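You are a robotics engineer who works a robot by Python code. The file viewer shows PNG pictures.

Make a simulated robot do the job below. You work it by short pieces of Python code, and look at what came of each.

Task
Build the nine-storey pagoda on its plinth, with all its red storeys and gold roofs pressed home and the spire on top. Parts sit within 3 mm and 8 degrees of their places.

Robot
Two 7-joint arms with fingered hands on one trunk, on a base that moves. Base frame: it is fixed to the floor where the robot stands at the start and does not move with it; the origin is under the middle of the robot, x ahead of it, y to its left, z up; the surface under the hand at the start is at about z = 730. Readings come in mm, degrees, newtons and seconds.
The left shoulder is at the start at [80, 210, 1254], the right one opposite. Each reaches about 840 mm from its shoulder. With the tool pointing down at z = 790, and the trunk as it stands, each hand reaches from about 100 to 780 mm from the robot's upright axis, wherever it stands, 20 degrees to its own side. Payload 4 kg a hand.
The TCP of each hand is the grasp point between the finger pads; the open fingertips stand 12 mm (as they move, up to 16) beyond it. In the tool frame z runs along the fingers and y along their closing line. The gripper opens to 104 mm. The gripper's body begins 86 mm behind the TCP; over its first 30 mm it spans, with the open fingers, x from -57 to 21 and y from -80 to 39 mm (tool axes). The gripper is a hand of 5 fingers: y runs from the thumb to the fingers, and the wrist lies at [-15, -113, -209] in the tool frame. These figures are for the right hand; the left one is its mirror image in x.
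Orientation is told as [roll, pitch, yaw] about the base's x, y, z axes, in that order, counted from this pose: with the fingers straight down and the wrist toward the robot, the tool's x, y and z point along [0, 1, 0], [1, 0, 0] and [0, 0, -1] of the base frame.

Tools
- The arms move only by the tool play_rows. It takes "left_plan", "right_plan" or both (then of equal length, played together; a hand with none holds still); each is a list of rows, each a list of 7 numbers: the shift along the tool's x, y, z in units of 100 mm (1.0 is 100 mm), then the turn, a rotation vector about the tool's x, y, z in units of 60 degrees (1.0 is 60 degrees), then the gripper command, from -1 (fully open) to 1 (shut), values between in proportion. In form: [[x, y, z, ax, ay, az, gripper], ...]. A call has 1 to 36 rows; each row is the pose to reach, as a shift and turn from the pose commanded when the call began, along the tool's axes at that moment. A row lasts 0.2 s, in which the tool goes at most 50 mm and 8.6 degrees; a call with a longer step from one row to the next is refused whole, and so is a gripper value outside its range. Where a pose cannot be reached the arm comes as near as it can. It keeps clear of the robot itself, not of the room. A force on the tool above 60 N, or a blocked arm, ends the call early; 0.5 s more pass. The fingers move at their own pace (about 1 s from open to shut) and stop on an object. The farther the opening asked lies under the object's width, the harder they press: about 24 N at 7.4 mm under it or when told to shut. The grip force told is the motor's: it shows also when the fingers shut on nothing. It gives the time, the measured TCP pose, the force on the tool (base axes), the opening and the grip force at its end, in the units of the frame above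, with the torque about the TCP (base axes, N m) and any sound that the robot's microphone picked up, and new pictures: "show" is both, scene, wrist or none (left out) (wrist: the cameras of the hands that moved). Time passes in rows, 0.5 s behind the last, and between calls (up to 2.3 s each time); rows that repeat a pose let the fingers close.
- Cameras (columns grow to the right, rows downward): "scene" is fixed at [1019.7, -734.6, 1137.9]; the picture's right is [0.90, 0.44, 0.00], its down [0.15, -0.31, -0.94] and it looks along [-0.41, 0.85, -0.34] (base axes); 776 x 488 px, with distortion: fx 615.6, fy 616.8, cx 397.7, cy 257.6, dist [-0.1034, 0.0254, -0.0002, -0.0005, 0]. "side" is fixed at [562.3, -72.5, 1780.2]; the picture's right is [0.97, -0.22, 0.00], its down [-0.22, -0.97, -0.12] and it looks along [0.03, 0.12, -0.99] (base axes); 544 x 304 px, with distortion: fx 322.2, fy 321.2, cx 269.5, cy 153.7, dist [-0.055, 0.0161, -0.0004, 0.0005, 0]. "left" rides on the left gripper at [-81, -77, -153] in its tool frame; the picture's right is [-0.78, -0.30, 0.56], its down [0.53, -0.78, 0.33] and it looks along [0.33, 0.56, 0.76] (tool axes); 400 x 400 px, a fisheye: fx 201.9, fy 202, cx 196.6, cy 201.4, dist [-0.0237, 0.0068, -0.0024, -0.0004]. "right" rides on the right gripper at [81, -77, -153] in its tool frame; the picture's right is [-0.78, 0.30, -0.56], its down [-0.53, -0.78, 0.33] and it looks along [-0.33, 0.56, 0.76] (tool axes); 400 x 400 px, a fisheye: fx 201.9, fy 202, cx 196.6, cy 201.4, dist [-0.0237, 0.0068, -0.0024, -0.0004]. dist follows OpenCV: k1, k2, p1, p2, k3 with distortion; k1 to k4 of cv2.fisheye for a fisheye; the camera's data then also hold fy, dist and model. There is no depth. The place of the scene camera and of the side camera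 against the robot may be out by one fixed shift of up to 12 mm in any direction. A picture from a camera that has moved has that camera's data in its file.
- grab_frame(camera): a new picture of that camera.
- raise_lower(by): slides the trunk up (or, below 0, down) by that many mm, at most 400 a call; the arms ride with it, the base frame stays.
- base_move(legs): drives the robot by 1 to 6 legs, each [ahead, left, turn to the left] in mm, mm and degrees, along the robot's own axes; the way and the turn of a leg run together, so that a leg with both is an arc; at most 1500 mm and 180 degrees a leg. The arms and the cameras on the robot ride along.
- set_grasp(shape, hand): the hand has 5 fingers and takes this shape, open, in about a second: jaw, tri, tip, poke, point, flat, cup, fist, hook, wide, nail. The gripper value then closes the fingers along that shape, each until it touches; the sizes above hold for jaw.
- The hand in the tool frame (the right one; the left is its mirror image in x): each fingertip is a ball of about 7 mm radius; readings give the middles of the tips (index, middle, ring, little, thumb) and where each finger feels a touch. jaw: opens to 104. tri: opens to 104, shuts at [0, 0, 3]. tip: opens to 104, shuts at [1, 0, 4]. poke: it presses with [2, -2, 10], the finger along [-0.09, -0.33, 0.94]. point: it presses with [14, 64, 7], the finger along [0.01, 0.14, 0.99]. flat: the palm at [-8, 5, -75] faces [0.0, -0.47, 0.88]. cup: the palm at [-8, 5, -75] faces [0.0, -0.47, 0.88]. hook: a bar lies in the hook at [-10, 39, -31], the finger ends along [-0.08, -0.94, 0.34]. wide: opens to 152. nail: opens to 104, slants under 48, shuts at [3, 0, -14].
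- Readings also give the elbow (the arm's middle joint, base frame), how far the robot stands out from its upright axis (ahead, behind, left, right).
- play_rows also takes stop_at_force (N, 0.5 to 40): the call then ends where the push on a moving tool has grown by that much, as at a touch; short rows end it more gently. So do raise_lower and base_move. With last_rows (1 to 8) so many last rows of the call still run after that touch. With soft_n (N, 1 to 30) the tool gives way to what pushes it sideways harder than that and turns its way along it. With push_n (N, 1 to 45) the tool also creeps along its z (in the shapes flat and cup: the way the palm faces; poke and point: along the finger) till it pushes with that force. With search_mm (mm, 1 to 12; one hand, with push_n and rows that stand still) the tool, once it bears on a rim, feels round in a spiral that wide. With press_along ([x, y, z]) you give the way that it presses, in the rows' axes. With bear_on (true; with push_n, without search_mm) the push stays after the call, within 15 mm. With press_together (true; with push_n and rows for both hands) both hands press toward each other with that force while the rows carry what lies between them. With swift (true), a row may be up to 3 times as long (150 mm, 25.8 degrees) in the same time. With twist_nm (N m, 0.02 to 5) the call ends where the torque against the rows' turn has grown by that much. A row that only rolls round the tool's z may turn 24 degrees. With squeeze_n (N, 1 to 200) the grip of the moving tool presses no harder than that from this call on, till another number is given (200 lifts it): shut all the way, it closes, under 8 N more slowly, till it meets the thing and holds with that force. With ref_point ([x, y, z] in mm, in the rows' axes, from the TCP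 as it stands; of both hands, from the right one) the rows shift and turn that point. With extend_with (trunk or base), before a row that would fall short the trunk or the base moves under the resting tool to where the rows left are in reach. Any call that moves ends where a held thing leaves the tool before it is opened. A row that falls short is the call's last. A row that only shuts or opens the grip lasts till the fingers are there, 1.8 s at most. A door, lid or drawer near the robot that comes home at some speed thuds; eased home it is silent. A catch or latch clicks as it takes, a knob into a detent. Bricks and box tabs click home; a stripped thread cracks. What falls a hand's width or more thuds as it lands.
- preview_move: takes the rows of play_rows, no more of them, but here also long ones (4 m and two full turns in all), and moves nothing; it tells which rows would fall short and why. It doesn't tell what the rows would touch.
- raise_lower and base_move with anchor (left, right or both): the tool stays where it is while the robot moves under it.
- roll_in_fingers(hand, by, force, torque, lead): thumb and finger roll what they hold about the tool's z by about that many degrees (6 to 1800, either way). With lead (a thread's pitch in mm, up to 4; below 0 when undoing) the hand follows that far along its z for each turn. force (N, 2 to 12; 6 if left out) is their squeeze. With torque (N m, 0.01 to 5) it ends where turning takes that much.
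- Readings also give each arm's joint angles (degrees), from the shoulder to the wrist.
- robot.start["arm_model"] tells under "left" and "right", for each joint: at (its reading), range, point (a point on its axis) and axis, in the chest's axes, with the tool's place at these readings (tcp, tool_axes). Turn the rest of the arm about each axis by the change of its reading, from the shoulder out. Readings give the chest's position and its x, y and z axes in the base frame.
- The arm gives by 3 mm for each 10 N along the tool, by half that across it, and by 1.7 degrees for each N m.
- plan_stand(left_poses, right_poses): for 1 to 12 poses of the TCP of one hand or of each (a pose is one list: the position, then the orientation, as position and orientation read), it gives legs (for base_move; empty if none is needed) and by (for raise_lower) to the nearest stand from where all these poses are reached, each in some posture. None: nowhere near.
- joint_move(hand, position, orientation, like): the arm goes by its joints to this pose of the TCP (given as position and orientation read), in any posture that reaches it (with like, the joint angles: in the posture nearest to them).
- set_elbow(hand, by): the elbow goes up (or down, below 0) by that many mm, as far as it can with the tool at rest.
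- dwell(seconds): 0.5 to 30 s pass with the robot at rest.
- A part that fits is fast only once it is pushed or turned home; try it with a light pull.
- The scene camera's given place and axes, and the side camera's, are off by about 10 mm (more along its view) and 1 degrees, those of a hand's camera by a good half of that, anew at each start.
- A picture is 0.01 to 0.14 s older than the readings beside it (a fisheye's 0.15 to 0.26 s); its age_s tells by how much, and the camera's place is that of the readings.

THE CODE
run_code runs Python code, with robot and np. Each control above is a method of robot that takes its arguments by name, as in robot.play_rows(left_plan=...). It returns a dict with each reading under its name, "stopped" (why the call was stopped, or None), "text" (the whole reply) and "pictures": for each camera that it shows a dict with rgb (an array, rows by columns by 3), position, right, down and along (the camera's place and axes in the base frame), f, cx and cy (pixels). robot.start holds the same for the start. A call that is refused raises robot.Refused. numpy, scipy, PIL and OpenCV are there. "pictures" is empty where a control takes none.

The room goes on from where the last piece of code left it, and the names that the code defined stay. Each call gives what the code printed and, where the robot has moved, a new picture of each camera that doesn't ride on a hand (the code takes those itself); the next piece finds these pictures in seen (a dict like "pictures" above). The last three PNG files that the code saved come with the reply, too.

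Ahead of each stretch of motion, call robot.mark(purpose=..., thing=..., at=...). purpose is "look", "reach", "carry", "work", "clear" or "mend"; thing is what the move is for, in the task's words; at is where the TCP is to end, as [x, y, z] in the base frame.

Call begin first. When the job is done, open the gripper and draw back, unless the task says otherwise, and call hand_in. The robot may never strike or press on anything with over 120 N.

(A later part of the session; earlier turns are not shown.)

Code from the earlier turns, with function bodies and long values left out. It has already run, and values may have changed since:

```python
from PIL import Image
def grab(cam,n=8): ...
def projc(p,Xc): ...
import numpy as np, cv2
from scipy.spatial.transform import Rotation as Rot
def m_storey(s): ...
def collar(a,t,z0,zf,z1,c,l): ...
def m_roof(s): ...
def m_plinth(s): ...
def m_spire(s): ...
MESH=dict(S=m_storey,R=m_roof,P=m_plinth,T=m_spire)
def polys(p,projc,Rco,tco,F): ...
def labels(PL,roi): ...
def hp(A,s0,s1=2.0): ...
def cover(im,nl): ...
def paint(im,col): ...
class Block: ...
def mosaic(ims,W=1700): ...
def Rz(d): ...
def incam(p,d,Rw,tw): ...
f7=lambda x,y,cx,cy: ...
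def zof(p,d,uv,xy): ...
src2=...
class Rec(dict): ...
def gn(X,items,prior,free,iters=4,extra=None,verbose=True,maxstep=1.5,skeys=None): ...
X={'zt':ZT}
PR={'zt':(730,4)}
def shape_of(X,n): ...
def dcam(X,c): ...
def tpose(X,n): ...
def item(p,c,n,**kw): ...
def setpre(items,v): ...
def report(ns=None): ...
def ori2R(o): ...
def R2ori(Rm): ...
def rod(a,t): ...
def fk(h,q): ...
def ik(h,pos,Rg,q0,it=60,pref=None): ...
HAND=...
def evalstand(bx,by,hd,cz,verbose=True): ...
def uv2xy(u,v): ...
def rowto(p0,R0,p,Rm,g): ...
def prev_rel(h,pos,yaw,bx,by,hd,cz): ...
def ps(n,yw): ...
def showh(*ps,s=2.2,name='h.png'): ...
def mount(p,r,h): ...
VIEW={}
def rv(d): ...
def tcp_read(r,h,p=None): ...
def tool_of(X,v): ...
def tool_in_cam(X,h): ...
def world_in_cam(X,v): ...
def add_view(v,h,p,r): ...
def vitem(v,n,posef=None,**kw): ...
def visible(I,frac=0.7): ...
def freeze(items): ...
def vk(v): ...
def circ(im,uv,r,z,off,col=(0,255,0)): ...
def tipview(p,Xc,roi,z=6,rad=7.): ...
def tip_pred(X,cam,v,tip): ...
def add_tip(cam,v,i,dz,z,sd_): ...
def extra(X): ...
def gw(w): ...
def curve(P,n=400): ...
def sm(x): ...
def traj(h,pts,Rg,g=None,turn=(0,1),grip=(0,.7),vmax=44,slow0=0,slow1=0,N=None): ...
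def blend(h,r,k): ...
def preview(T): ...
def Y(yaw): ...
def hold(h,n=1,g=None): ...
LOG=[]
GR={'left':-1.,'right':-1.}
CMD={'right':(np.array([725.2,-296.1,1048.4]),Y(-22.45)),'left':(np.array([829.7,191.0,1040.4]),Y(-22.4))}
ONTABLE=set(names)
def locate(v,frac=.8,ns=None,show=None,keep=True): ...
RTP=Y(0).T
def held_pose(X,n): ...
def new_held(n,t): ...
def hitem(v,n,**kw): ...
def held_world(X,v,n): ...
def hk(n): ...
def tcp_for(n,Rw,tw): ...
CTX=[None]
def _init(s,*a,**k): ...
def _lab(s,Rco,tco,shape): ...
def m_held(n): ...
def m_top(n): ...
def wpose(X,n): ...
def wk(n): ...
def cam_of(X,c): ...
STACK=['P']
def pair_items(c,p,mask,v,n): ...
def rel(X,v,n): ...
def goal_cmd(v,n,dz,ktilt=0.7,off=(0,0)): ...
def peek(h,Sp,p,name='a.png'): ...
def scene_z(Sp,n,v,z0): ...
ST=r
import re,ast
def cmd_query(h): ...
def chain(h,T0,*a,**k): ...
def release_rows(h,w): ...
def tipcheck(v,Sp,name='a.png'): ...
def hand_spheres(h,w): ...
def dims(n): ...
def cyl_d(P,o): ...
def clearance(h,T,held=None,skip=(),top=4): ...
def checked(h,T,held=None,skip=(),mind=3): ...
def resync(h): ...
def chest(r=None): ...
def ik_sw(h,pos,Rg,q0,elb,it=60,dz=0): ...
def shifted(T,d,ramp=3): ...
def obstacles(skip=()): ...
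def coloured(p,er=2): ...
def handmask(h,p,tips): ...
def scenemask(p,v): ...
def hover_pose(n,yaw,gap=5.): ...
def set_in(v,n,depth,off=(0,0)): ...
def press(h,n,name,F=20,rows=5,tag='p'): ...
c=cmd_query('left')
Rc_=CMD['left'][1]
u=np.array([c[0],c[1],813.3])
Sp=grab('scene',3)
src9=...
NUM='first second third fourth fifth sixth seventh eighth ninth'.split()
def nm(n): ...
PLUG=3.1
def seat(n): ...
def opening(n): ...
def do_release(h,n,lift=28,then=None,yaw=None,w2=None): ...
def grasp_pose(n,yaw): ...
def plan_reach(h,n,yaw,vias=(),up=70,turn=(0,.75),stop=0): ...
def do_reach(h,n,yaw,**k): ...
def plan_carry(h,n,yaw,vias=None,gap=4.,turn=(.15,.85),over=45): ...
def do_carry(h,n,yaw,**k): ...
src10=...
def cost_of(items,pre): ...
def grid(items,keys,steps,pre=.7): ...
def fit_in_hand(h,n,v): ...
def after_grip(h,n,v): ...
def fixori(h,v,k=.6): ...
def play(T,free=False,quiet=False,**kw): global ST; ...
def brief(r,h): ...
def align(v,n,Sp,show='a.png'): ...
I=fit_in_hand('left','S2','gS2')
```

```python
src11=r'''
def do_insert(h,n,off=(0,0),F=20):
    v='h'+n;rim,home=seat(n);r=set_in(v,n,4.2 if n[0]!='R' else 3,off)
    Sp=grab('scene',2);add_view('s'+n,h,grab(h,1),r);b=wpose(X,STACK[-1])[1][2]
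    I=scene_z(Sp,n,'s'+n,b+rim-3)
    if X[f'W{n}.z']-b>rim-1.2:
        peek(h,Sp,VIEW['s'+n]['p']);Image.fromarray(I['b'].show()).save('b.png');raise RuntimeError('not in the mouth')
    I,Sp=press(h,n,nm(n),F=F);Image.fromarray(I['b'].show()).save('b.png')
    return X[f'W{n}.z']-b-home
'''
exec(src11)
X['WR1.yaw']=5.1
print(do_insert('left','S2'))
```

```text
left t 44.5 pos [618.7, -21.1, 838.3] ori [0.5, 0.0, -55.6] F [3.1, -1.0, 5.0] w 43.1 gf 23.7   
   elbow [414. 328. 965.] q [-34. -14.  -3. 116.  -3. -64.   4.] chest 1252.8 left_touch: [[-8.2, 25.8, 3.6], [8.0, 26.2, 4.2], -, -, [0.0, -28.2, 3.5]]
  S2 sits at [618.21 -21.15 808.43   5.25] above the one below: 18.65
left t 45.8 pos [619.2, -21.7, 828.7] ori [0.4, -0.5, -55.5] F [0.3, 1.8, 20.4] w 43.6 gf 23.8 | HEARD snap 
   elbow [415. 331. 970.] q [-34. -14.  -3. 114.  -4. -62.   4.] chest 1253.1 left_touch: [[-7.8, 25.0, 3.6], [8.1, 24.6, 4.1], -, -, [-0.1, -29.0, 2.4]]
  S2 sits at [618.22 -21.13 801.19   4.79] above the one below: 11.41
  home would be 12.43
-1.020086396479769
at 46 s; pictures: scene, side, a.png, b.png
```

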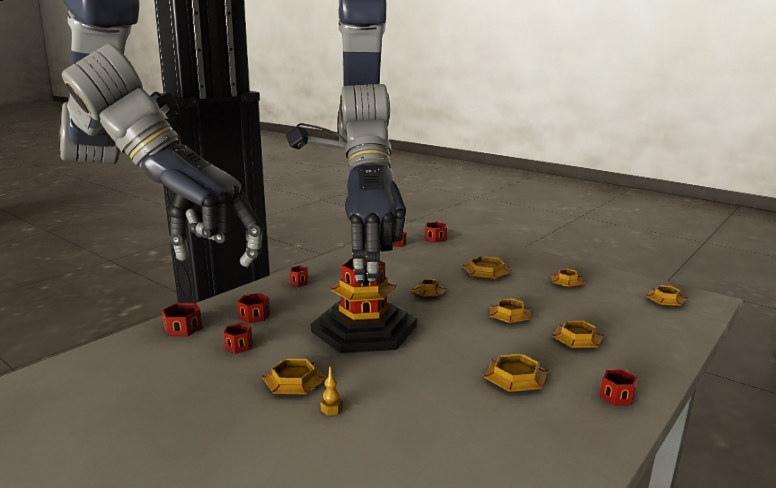

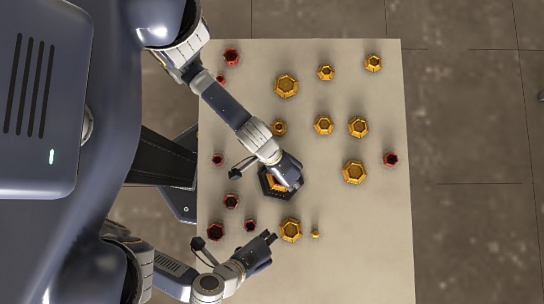

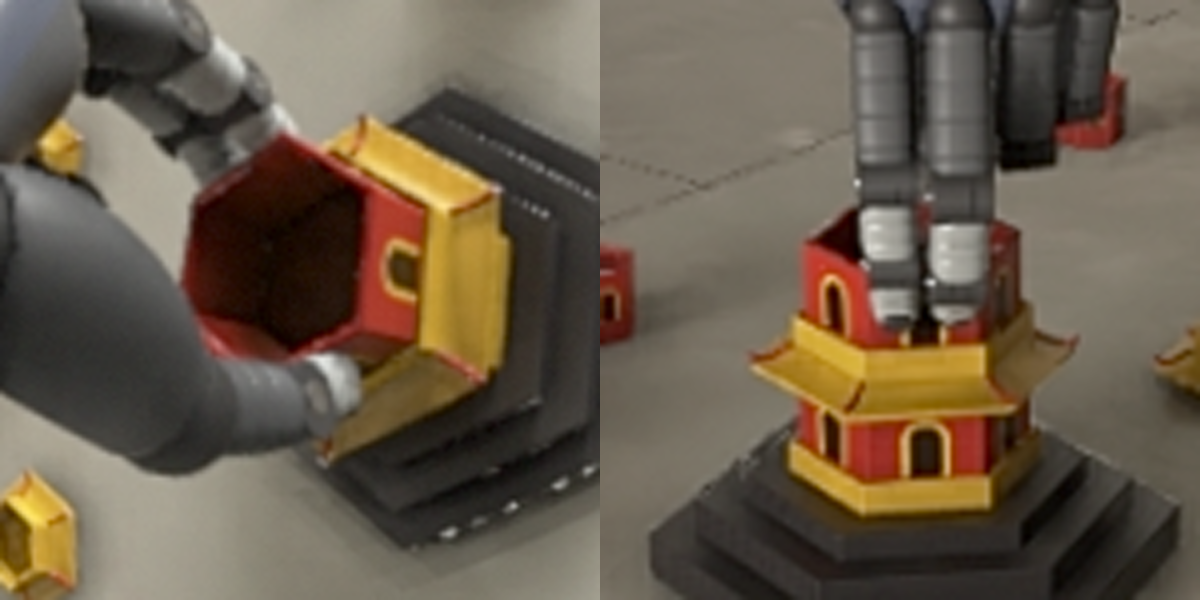

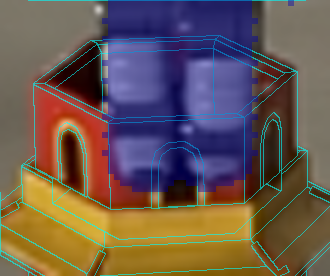

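```python
def seat(n):
    b=STACK[-1];s=shape_of(X,b)
    if b[0]=='S': return s['h'],s['h']-PLUG
    return s['zt'],s['zt']-9.8
def hover_pose(n,yaw,gap=5.):
    Rq,tq=wpose(X,STACK[-1]);h=HAND[n];X[f'H{n}.1']=.3*X[f'H{n}.1']+.7*(-.6 if h=='left' else .7);PR[f'H{n}.1']=(X[f'H{n}.1'],1.5)
    Rp,tp=held_pose(X,n);d=[X[k] for k in hk(n)];Rt=Rz(yaw)@(RTP@rv([.5*d[3],.5*d[4],d[5]])).T
    return tq+[0,0,seat(n)[0]+gap]-Rt@tp,Rt
_sz=scene_z
I=do_release('left','S2');X['WS2.yaw']=.5*(X['WS2.yaw']+X['P.yaw']);PR['WS2.yaw']=(X['WS2.yaw'],.25);Image.fromarray(I['b'].show()).save('c.png')
I=do_reach('left','R2',-80)
_=do_carry('left','R2',-55)
```

```text
unload by 8.7
5 every row is in reach 
 released; heard None None [618.6, -21.2, 854.6] elbow [417.6, 322.1, 961.2]
  S2 sits at [618.17 -21.24 801.52   5.66] above the one below: 11.74
11 rows: every row is in reach [('R2', (1.8, 11, 'sph0')), ('tower', (10.3, 2, 'sph0')), ('R9', (61.4, 11, 'sph3')), ('R8', (76.6, 11, 'sph9'))]
left t 52.0 pos [706.1, 279.6, 752.7] ori [0.0, -0.2, -80.6] F [0.3, -0.7, 2.0] w 52.9 gf 13.0   
   elbow [418. 294. 958.] q [ -35.  -11.   78.   89.   47.  -94. -101.] chest 1252.4 left_touch: [-, [8.2, 28.9, 10.7], -, -, [-0.7, -32.0, 3.3]]
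gR2 ['R9', 'S6', 'S5', 'S8', 'S3', 'R3', 'R4', 'S7'] delta [-0.83 -0.71 -0.28 -0.   -0.13 -0.05] tcp [705.02 279.56 752.16] [ -0.1   -0.25 -80.46]
 expected [ 0.04  0.13 21.95] in hand [-0.14 -2.85 22.02 -0.39  0.43 -0.12]
Traceback (most recent call last):
  File "code42", line 12, in <module>
    I=do_reach('left','R2',-80)
AssertionError
at 52 s; pictures: scene, side, c.png, b.png
```

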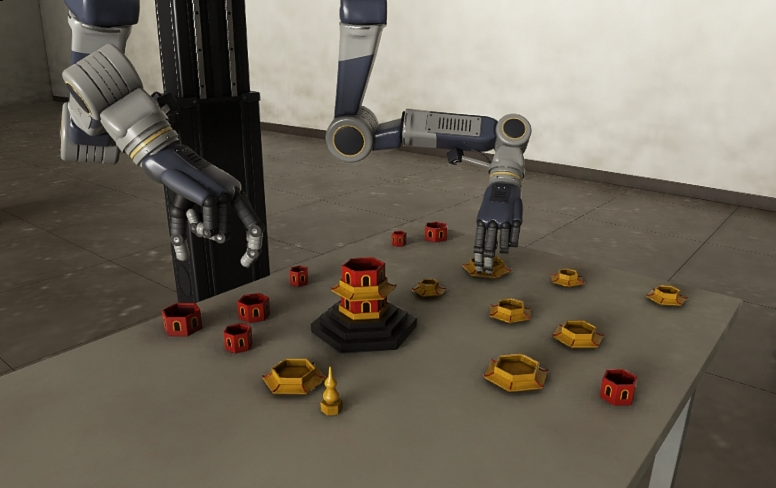

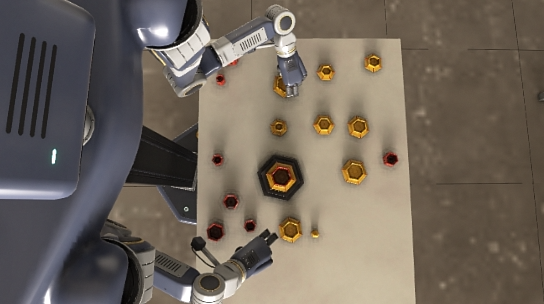

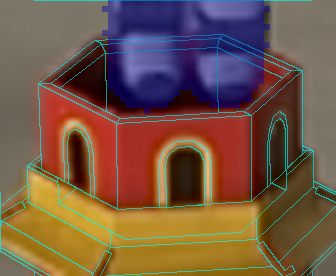

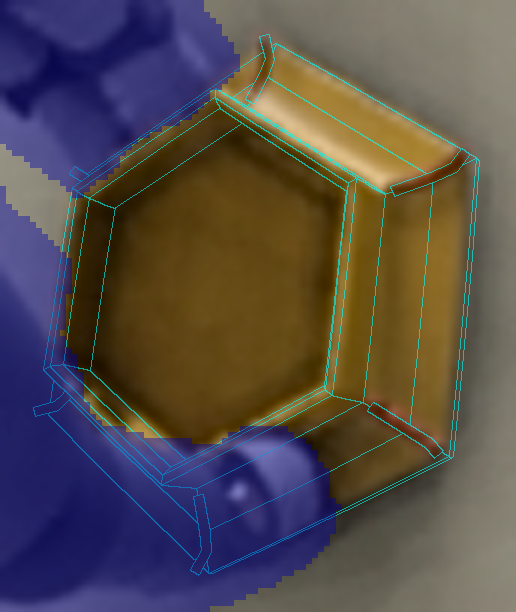

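```python
print(ST['left_fingertips'])
t=robot.preview_move(left_plan=[[0,0,0,0,0,0,1]])['text'];W=np.array(ast.literal_eval(re.search(r'\[\[.*\]\]',t).group(0)));print(((W-CMD['left'][0])@CMD['left'][1]).round(1))
peek('left',grab('scene',2),grab('left',2))
```

```text
[[-9.1, 32.3, 4.0], [7.9, 29.9, 5.0], [24.6, -8.2, -55.9], [36.9, -8.9, -61.1], [0.3, -37.9, 3.1]]
[[ -9.1  32.8   4.1]
 [  7.6  29.5   5.1]
 [ 24.9  -7.  -56. ]
 [ 37.3  -9.  -61. ]
 [ -0.2 -38.7   2.9]]
at 52 s; pictures: scene, side, a.png
```

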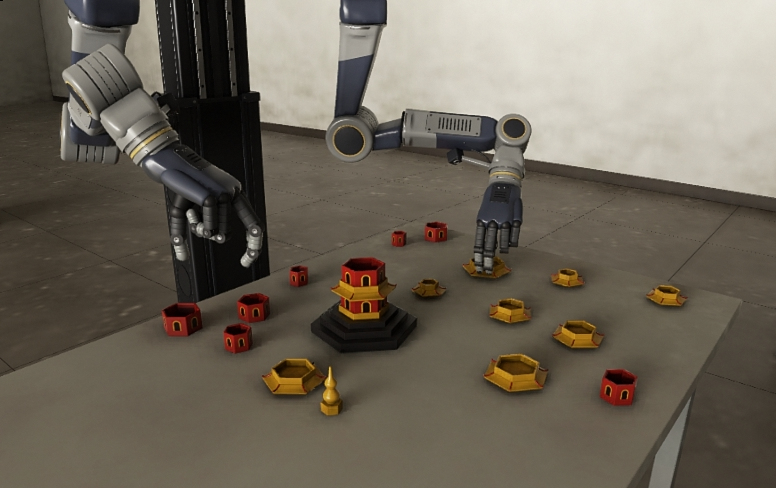

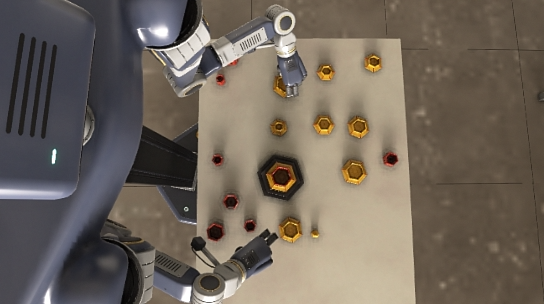

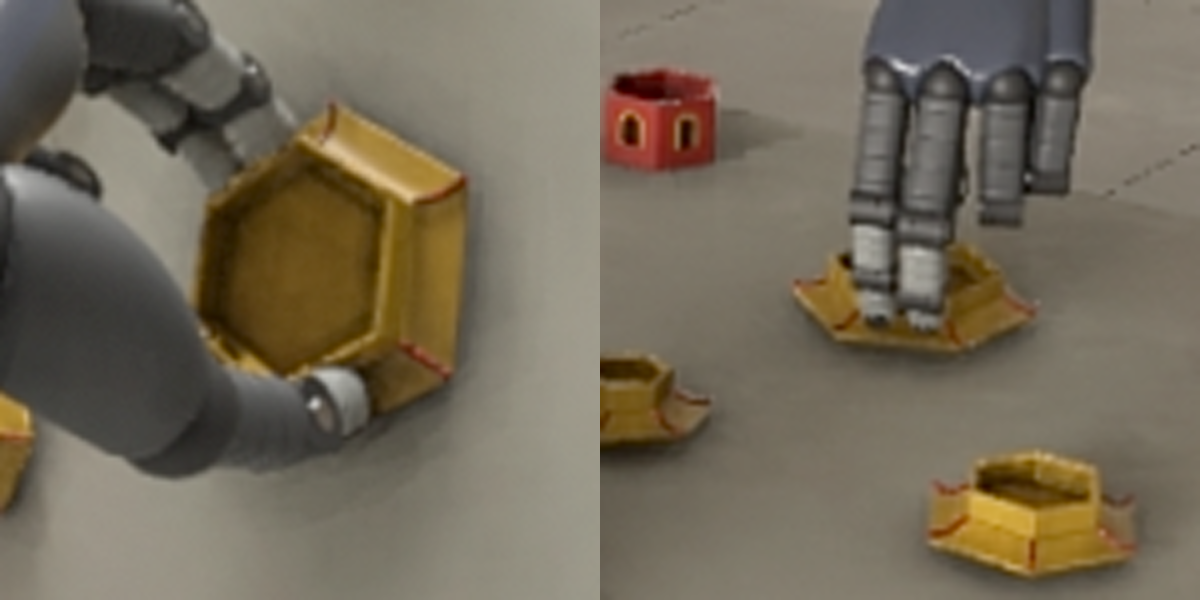

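```python
r=robot.dwell(seconds=.5);ST=r;brief(r,'left');print(r['left_fingertips'])
I,p=after_grip('left','R2','gR2');Image.fromarray(I['b'].show()).save('b.png')
```

```text
left t 52.5 pos [705.4, 279.6, 752.2] ori [0.0, -0.2, -80.5] F [0.9, 0.2, 1.6] w 47.0 gf 24.2   
   elbow [418. 294. 958.] q [ -35.  -11.   78.   89.   47.  -94. -101.] chest 1253.5 left_touch: [[-9.1, 26.0, 4.3], [7.6, 27.0, 7.2], -, -, [-0.7, -30.0, 2.7]]
[[-8.9, 29.5, 3.9], [9.1, 29.7, 3.4], [24.6, -6.4, -58.9], [37.0, -8.1, -64.9], [0.7, -35.7, 2.1]]
gR2 ['R9', 'S6', 'S5', 'S8', 'S3', 'R3', 'R4', 'S7'] delta [-0.45 -0.63 -1.16  0.05 -0.04  0.02] tcp [704.51 280.2  752.53] [ -0.07  -0.16 -80.4 ]
 expected [ 0.42  0.87 22.32] in hand [ 0.13 -1.93 22.39 -0.42  0.64  0.41]
at 52 s; pictures: scene, side, b.png
```

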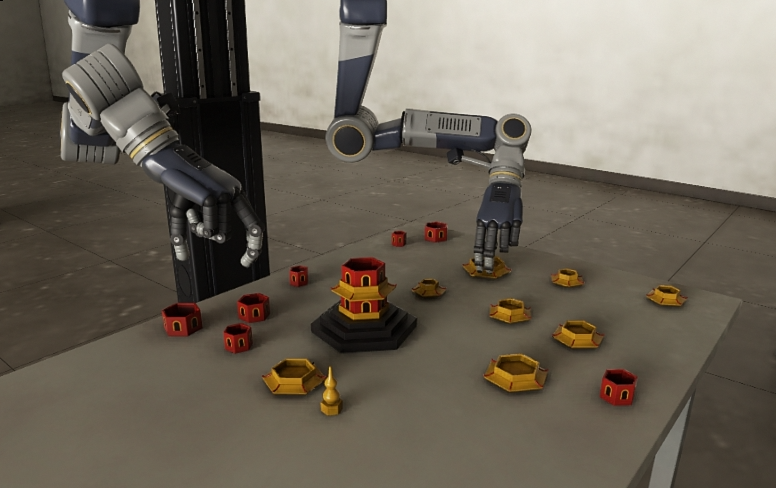

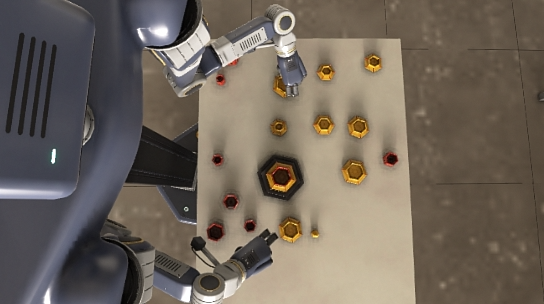

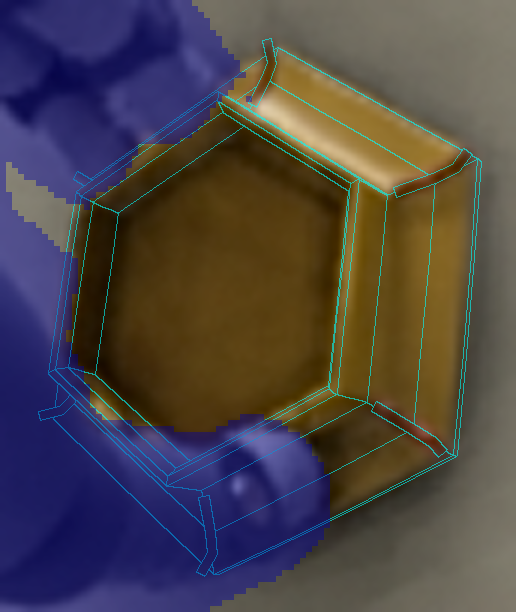

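```python
def grasp_pose(n,yaw):
    k=round((yaw-X[n+'.yaw'])/60);Rg=Y(X[n+'.yaw']+60*k)
    z={'S':shape_of(X,n).get('h',0)-5.5,'R':20.8}[n[0]]
    return np.array([X[n+'.x'],X[n+'.y'],X['zt']+z])-Rg@[0,-1.3 if HAND[n]=='left' else 0,0],Rg
def do_reach(h,n,yaw,**k):
    T,g,Rg=plan_reach(h,n,yaw,**k);checked(h,T,mind=.3);T+=[(g,Rg,1.)]*2
    robot.mark(purpose='reach',thing=nm(n),at=g.round(1).tolist())
    r=play({h:T},free=False)
    I,p=after_grip(h,n,'g'+n);Image.fromarray(I['b'].show()).save('b.png')
    assert r[h+'_gripper_force']>18 and r[h+'_grip_width']>2*X[n+'.a']-14
    return I
_=do_carry('left','R2',-55)
```

```text
12 rows: every row is in reach [('tower', (4.0, 12, 'part')), ('R8', (65.0, 1, 'part')), ('R9', (66.5, 2, 'part')), ('plinth', (73.7, 12, 'part'))]
left t 55.3 pos [619.2, -23.5, 858.1] ori [0.4, -0.2, -55.4] F [-0.5, 0.2, -1.1] w 44.7 gf 24.2   
   elbow [420. 323. 964.] q [-36. -12.  -2. 118.  -4. -69.   4.] chest 1253.6 left_touch: [[-8.6, 25.8, 3.6], [8.4, 25.7, 5.4], -, -, [0.7, -29.9, 3.4]]
hR2 ['R8', 'R9', 'S5', 'S8', 'R6', 'R4', 'S7'] delta [-1.04 -0.12 -1.88 -0.03  0.15  0.5 ] tcp [618.27 -23.84 858.67] [  0.54  -0.2  -55.94]
  pre 1.3 [ 0.45 -1.61 35.66] [-0.44  0.4  -1.37]
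  pre 0.6 [ 0.23 -1.61 35.91] [-0.3   0.05 -1.16]
  pre 0 [ 0.09 -1.63 35.91] [-0.4  -0.54 -1.01]
 held [ 0.4  -0.79 21.23 -0.99 -0.29  0.31] sd [0.11 0.16 0.19 0.2  0.26 0.17] 
 tcp [618.24 -23.76 858.68] [  0.54  -0.22 -55.93] cmd [617.71 -21.97 858.02] [  0.41  -0.25 -55.81] top [618.25 -21.21 801.54   5.39] rim,home [30.38 27.28]
at 55 s; pictures: scene, side, a.png
```

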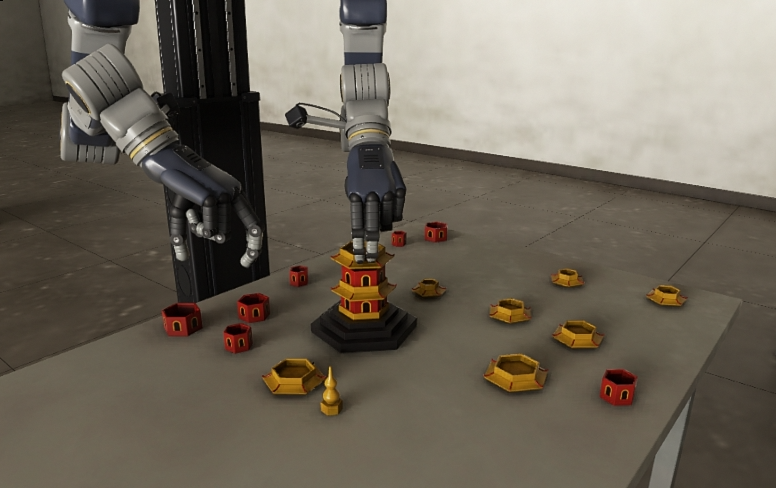

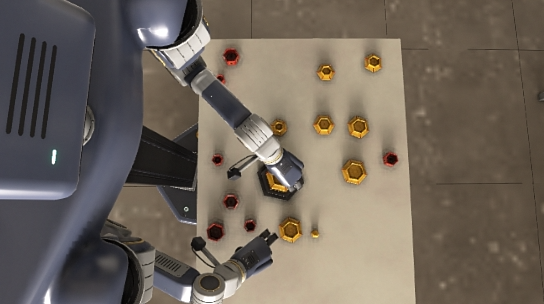

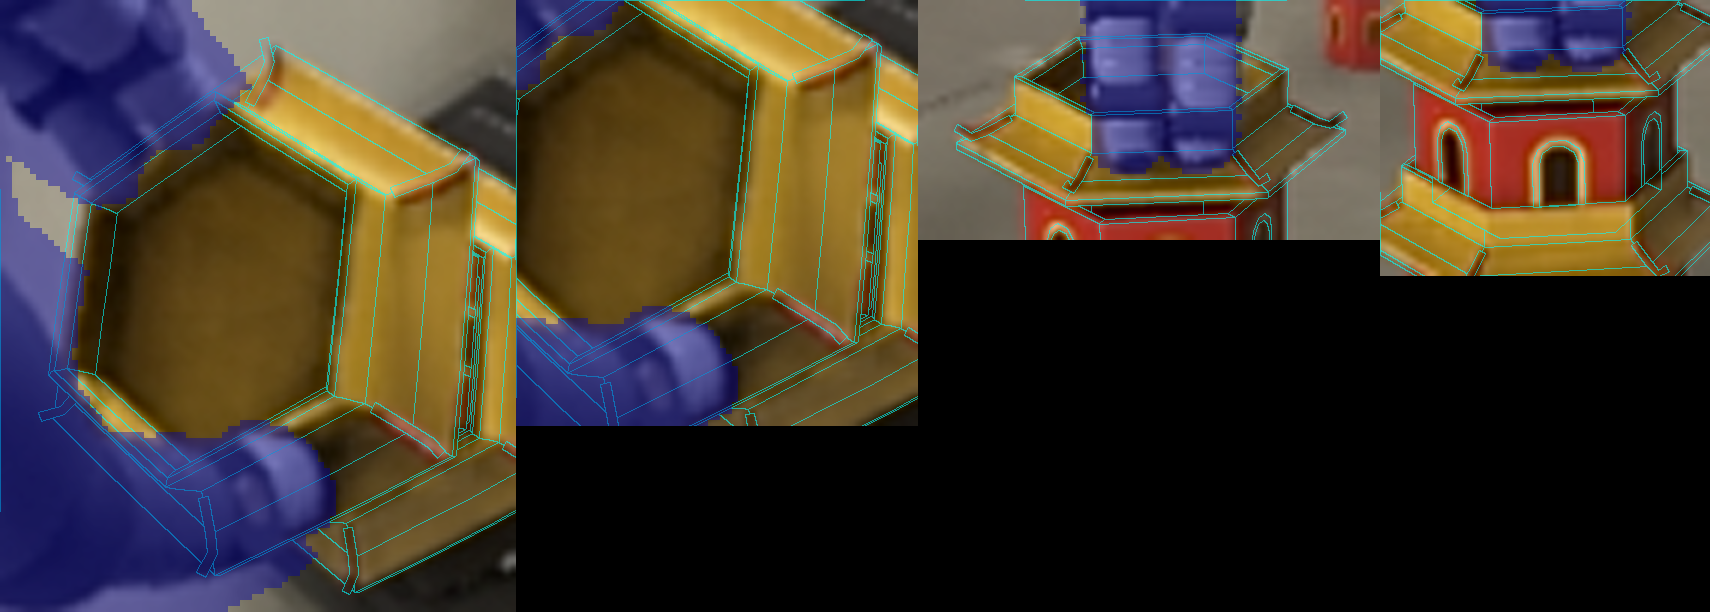

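```python
lm,A,B=_;keep=dict(X);n='R2';v='hR2'
fr=vk(v)+hk(n)+wk(STACK[-1]);pr=dict(PR);pr.update({k:(0,1.2 if k[-1] in'012' else .2) for k in vk(v)})
for y,z in[(-.8,21.2),(-2,21.2),(-2,22.4),(-3,22)]:
    X.update(keep);X['HR2.1']=y;X['HR2.2']=z;X['HR2.3']=0;X['HR2.4']=0
    for pre,it in((.5,3),(0,4)): setpre(A+B,pre);gn(X,lm+A+B,pr,fr,iters=it,verbose=False)
    print(y,z,'->',np.array([X[k] for k in hk(n)]),*rel(X,v,n),[round(I['b'].cost) for I in A+B])
Image.fromarray(mosaic([I['b'].show() for I in A+B if 'b' in I],1900)).save('a.png')
```

```text
-0.8 21.2 -> [ 0.23 -1.09 21.18 -1.28 -0.54  0.45] [-0.15 -1.5  35.99] [-0.68 -0.8  -0.87] [1967, 1303, 1059, 1359]
-2 21.2 -> [-0.06 -1.75 21.32 -1.24 -0.28 -0.02] [-0.69 -1.02 35.9 ] [-0.69 -0.54 -1.33] [2065, 1341, 1088, 1378]
-2 22.4 -> [ 0.14 -1.88 21.78 -0.67  0.15 -0.54] [-0.66 -0.69 35.56] [-0.14 -0.12 -1.9 ] [2068, 1355, 1140, 1419]
-3 22 -> [-0.06 -2.19 21.61 -0.96 -0.07 -0.51] [-0.97 -0.62 35.71] [-0.42 -0.36 -1.84] [2127, 1414, 1096, 1382]
at 55 s; pictures: a.png
```

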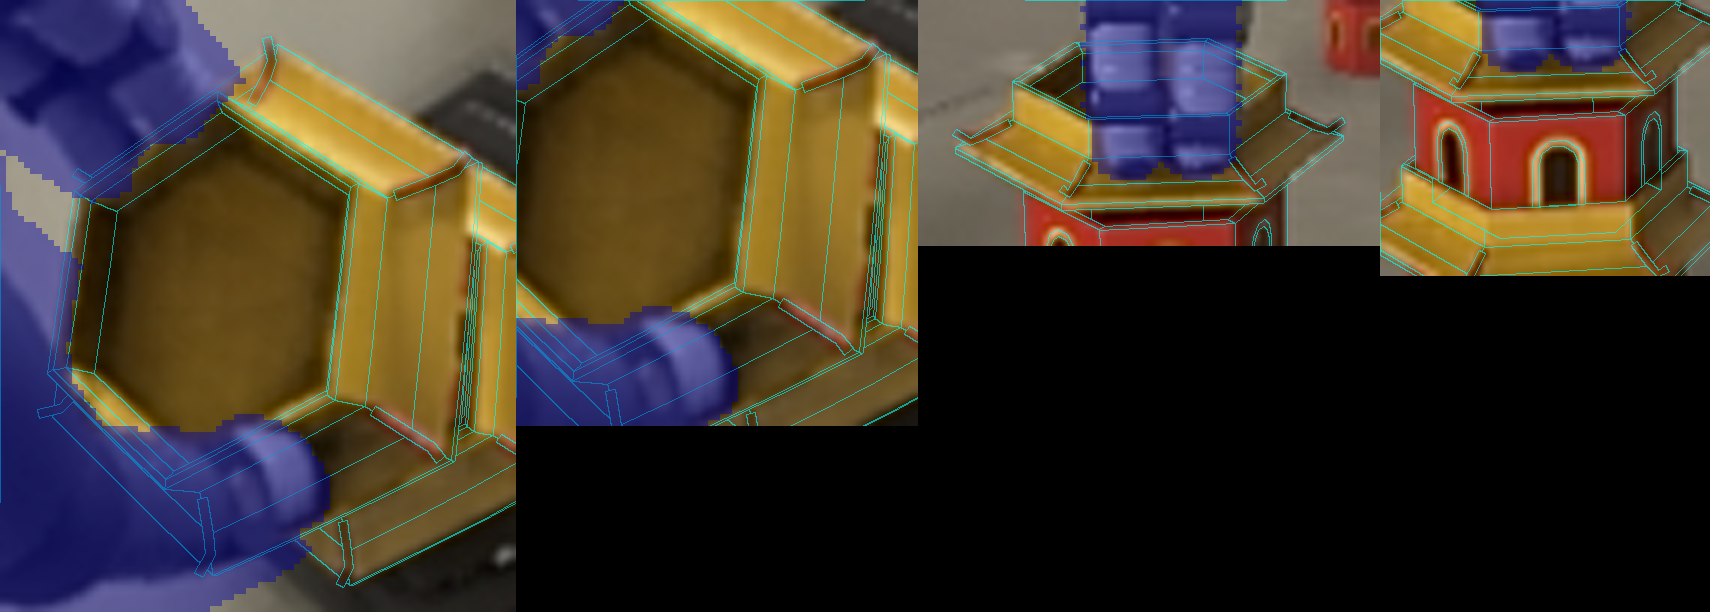

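```python
exec(src2.replace("b=Block(I['p']","CTX[0]=I['ctx'](X) if I.get('ctx') else None;b=Block(I['p']").replace("if not b.ok: continue","CTX[0]=None\n                if not b.ok: continue").replace("dx=np.linalg.solve(Hd,g)","dx=np.linalg.solve(Hd,g)*(1.5 if it<iters-1 else 1.)"))
X.update(keep)
for j,v_ in enumerate([.1,-1.4,21.3,-.9,-.4,.2]): X[f'HR2.{j}']=v_
X['WS2.yaw']=5.1;print(rel(X,'hR2','R2'))
print(do_insert('left','R2'))
```

```text
(array([-0.5 , -1.29, 35.83]), array([-0.31, -0.65, -0.83]))
left t 56.2 pos [619.8, -21.8, 852.4] ori [0.0, -0.2, -55.0] F [2.0, -2.0, 6.2] w 43.9 gf 24.6   
   elbow [420. 326. 967.] q [-36. -13.  -2. 118.  -3. -68.   4.] chest 1253.8 left_touch: [[-8.9, 26.3, 4.3], [7.6, 26.2, 7.1], -, -, [-1.3, -30.8, 2.7]]
  R2 sits at [618.11 -21.23 832.     6.21] above the one below: 30.46
Traceback (most recent call last):
  File "code47", line 6, in <module>
    print(do_insert('left','R2'))
          ~~~~~~~~~^^^^^^^^^^^^^
RuntimeError: not in the mouth
at 56 s; pictures: scene, side, a.png, b.png
```

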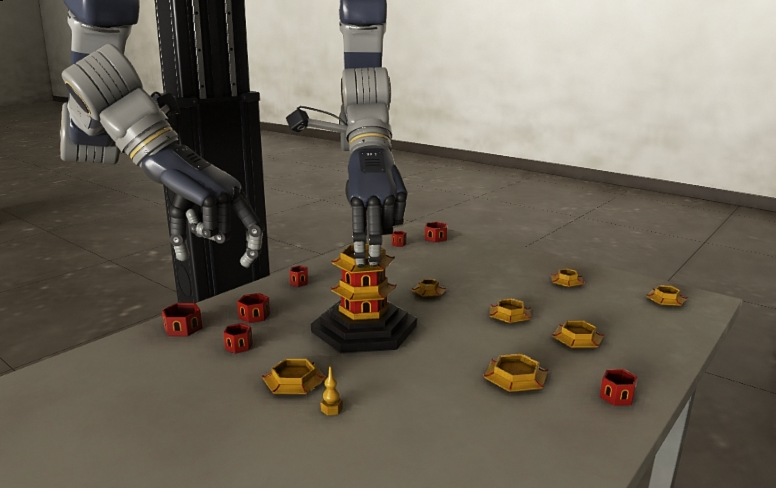

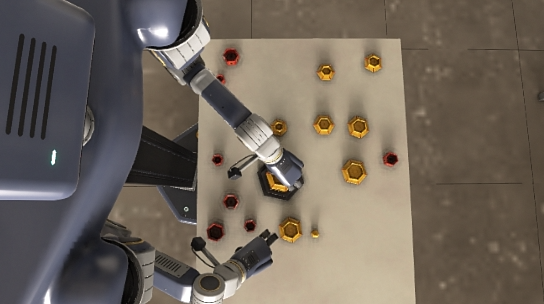

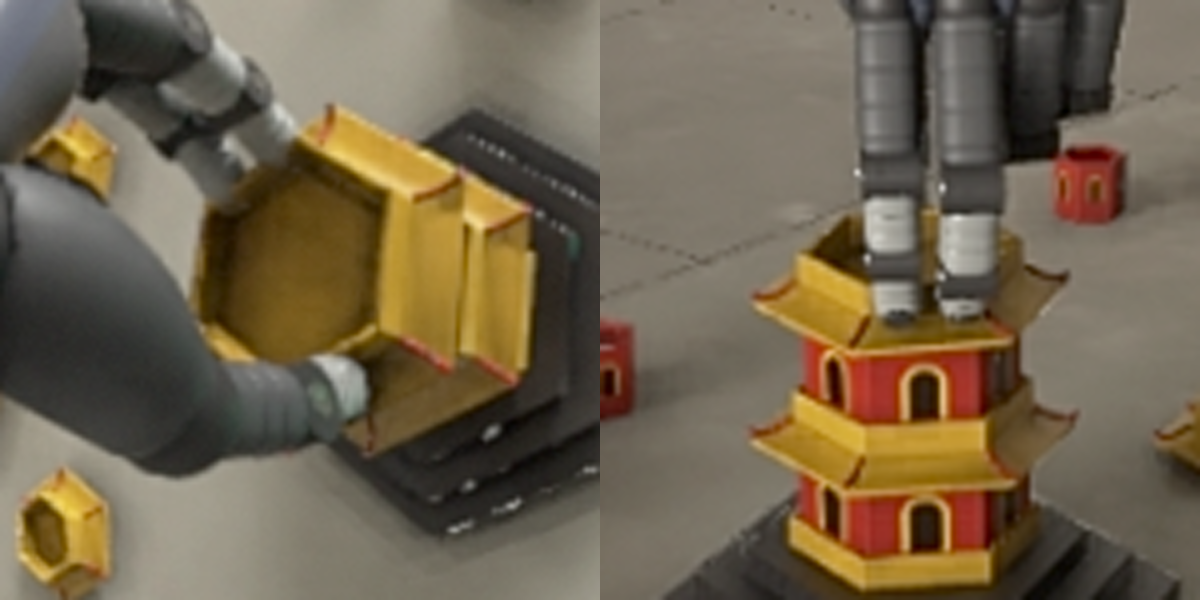

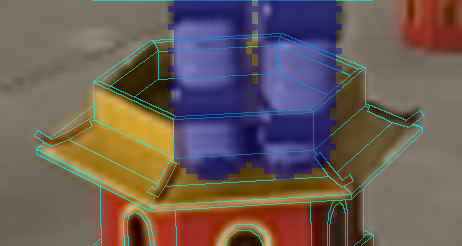

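```python
p=grab('left',3);add_view('hR2b','left',p,ST);Sp=grab('scene',4);X['HR2.2']=20.8
for k in hk('R2'): PR[k]=(X[k],1.2 if k[-1] in'012' else 1.5)
_=align('hR2b','R2',Sp)
```

```text
hR2b ['R8', 'R9', 'S5', 'S8', 'R6', 'R4', 'S7'] delta [-0.76 -0.64 -1.1   0.16  0.14 -0.02] tcp [618.8  -21.8  852.93] [  0.08  -0.1  -54.93]
  pre 1.3 [-0.35  2.09 30.18] [0.71 0.71 0.93]
  pre 0.6 [-0.16  1.69 30.17] [0.96 0.03 0.72]
  pre 0 [-0.19  1.54 30.17] [1.03 0.07 0.59]
 held [ 0.66 -2.04 21.43  0.94  0.11  0.93] sd [0.1  0.16 0.18 0.18 0.21 0.18] 
 tcp [618.68 -21.78 852.97] [  0.09  -0.13 -54.93] cmd [618.38 -19.96 849.72] [  0.11   0.02 -54.95] top [618.29 -21.29 801.36   5.41] rim,home [30.38 27.28]
at 56 s; pictures: a.png
```

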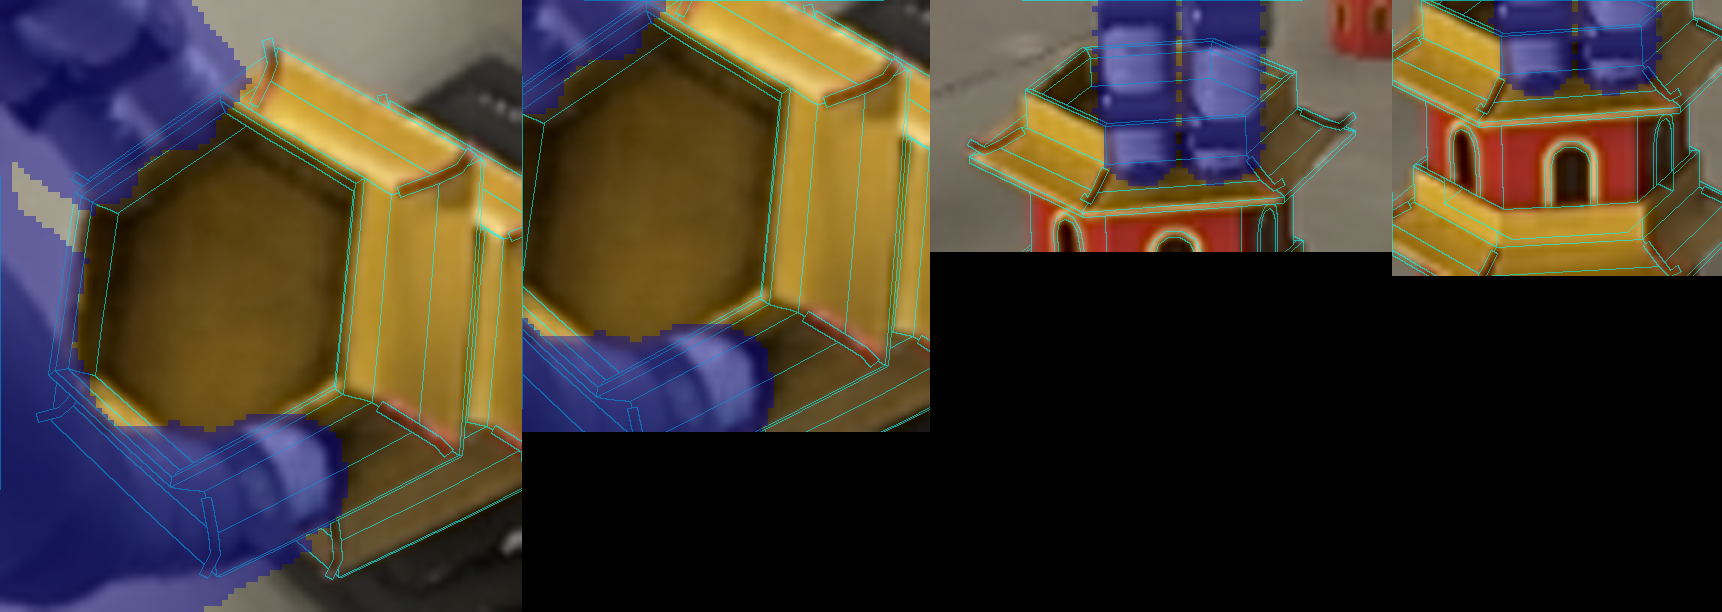

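```python
def press(h,n,name,F=20,rows=5,tag='p',shift=(0,0),turn=(0,0,0),**kw):
    t=tcp_read(ST,h)[0];robot.mark(purpose='work',thing=name,at=(t-[0,0,3 if n[0]=='R' else 6]).round(1).tolist())
    r=play({h:[(CMD[h][0]+[shift[0],shift[1],0],rv(turn)@CMD[h][1],1.)]*rows},push_n=F,**kw)
    p=grab(h,1);v=tag+n;add_view(v,h,p,r);Sp=grab('scene',3);peek(h,Sp,p)
    I=scene_z(Sp,n,v,wpose(X,STACK[-1])[1][2]+seat(n)[1]+.7);print('  home would be %.2f'%seat(n)[1]);return I,Sp
I,Sp=press('left','R2',nm('R2'),shift=(.5,-1.4),turn=(0,0,-.5))
```

```text
left t 57.4 pos [619.8, -22.8, 847.7] ori [0.0, -1.3, -55.2] F [2.2, 0.7, 16.8] w 44.2 gf 23.5 | HEARD snap 
   elbow [417. 328. 965.] q [-36. -14.  -1. 117.  -3. -65.   4.] chest 1253.7 left_touch: [[-9.3, 25.5, 3.8], [8.9, 26.9, 7.8], -, -, [0.0, -30.9, 3.2]]
  R2 sits at [618.23 -21.26 828.72   5.37] above the one below: 27.36
  home would be 27.28
at 57 s; pictures: scene, side, a.png
```

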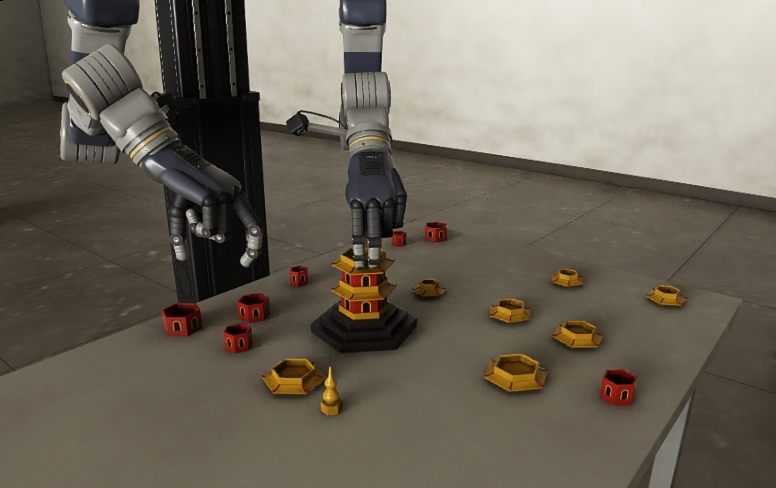

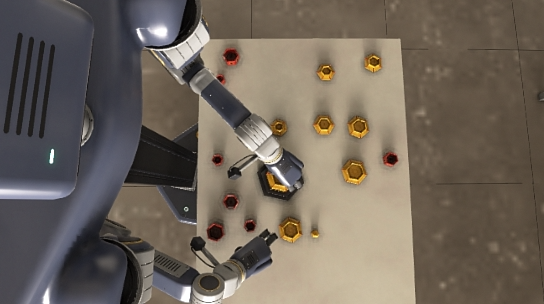

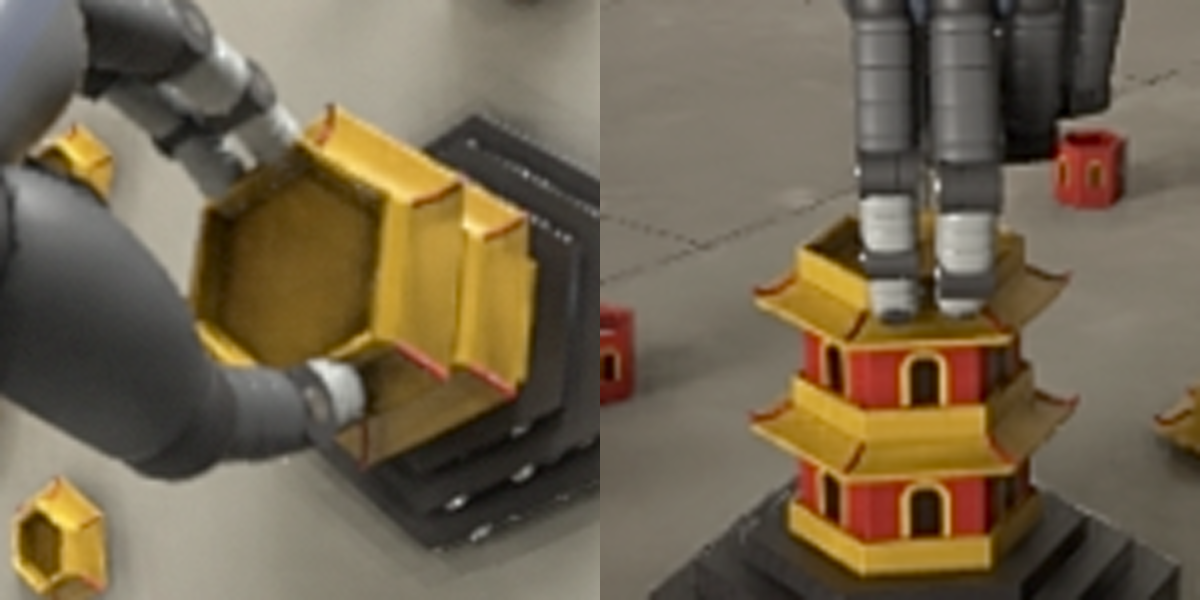

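```python
_dr=do_release
def do_release(h,n,**k):
    I=_dr(h,n,**k);X[f'W{n}.yaw']=X['P.yaw']+.3*(X[f'W{n}.yaw']-X['P.yaw']);PR[f'W{n}.yaw']=(X[f'W{n}.yaw'],.25);return I
I=do_release('left','R2',then=[[618,60,920],[620,300,880]],yaw=-70,w2=opening('S4'))
resync('right');print(CMD['right'][0],R2ori(CMD['right'][1]))
T,g,Rg=plan_reach('right','S3',57,up=45,turn=(0,.65))
for d in([0,0,0],[-20,10,0],[-20,0,20]): print(preview({'right':shifted(T,d)})[:160])
print(clearance('right',T))
```

```text
unload by 9.0
12 every row is in reach [('tower', (1.5, 1, 'sph0')), ('plinth', (89.5, 1, 'sph0')), ('other hand', (114.2, 1, '')), ('S4', (129.2, 9, 'sph2'))]
 released; heard None None [619.6, 300.3, 881.2] elbow [293.2, 425.7, 1077.2]
  R2 sits at [618.42 -21.27 828.24   5.34] above the one below: 26.88
[ 500.19 -189.65  881.43] [-0.1   0.15 19.9 ]
every row is in reach
every row is in reach
every row is in reach
[('S3', (7.6, 8, 'sph2')), ('S5', (18.5, 9, 'sph4')), ('S7', (54.1, 9, 'sph10')), ('tower', (112.7, 2, 'sph3'))]
at 62 s; pictures: scene, side
```

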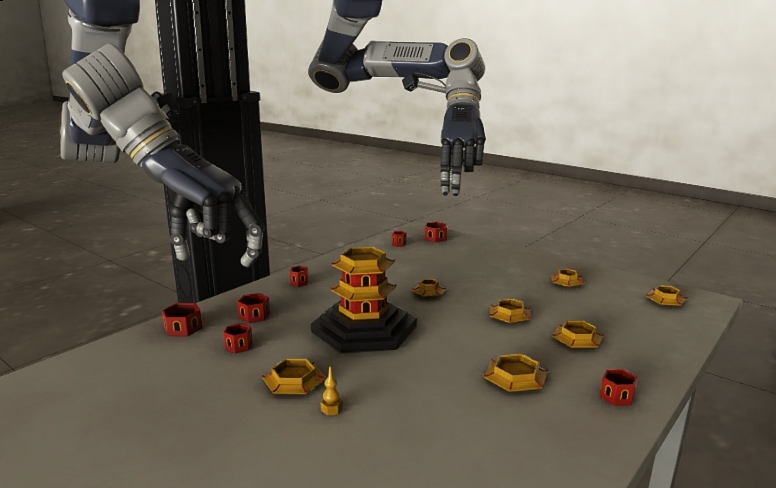

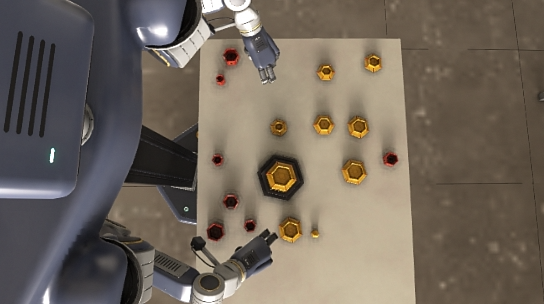

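```python
I=do_reach('right','S3',57,up=45,turn=(0,.65))
_=do_carry('right','S3',65)
```

```text
9 rows: every row is in reach [('S3', (7.6, 8, 'sph2')), ('S5', (18.5, 9, 'sph4')), ('S7', (54.1, 9, 'sph10')), ('tower', (112.7, 2, 'sph3'))]
right t 66.3 pos [378.4, -145.8, 756.5] ori [0.0, 0.1, 57.6] F [0.3, 0.0, 2.5] w 39.2 gf 24.0   
   elbow [  89.  -93. 1050.] q [ -13.  -44.   25.  110.   57.  -75. -104.] chest 1254.4 right_touch: [[9.3, 22.9, 4.3], [-8.3, 22.8, 4.2], -, -, [-0.2, -27.8, 2.9]]
gS3 ['S9', 'R5', 'R8', 'S4', 'R9', 'R7', 'S8', 'R6'] delta [ 1.43 -0.24 -1.65 -0.13 -0.25  0.01] tcp [ 376.54 -145.32  758.14] [-0.21 -0.07 57.56]
 expected [-1.28  1.61 27.94] in hand [-2.54 -1.24 27.62 -0.04 -0.45  0.15]
11 rows: every row is in reach [('tower', (3.9, 11, 'part')), ('S5', (34.9, 1, 'sph4')), ('S7', (55.9, 2, 'part')), ('plinth', (91.4, 11, 'part'))]
right t 69.6 pos [618.0, -19.8, 881.0] ori [0.1, 0.5, 64.7] F [0.2, 0.5, -0.1] w 38.9 gf 24.1   
   elbow [ 316. -130.  953.] q [-33.   6.  10. 108.  32. -95. -56.] chest 1254.6 right_touch: [[8.3, 22.7, 4.1], [-8.7, 22.6, 4.6], -, -, [1.4, -27.8, 2.6]]
hS3 ['S9', 'R8', 'S4', 'R9', 'S5', 'R7', 'S8', 'R4', 'S7'] delta [-0.48 -0.25  0.11 -0.21 -0.08  0.03] tcp [618.51 -20.5  881.51] [ 0.02  0.3  64.65]
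  pre 1.3 [ 1.36 -2.18 26.54] [ 0.02 -0.08 -0.33]
  pre 0.6 [ 1.22 -2.33 26.54] [ 0.07  0.24 -0.39]
  pre 0 [ 1.3  -2.44 26.84] [-0.14  0.23 -0.48]
 held [-2.43 -2.33 26.56 -0.18 -0.05  0.09] sd [0.15 0.11 0.2  0.27 0.26 0.2 ] 
 tcp [618.57 -20.61 881.4 ] [ 0.05  0.29 64.65] cmd [616.3  -19.08 879.95] [ 0.02  0.27 64.65] top [618.39 -21.43 828.     5.22] rim,home [21.4 11.6]
at 70 s; pictures: scene, side, b.png, a.png
```

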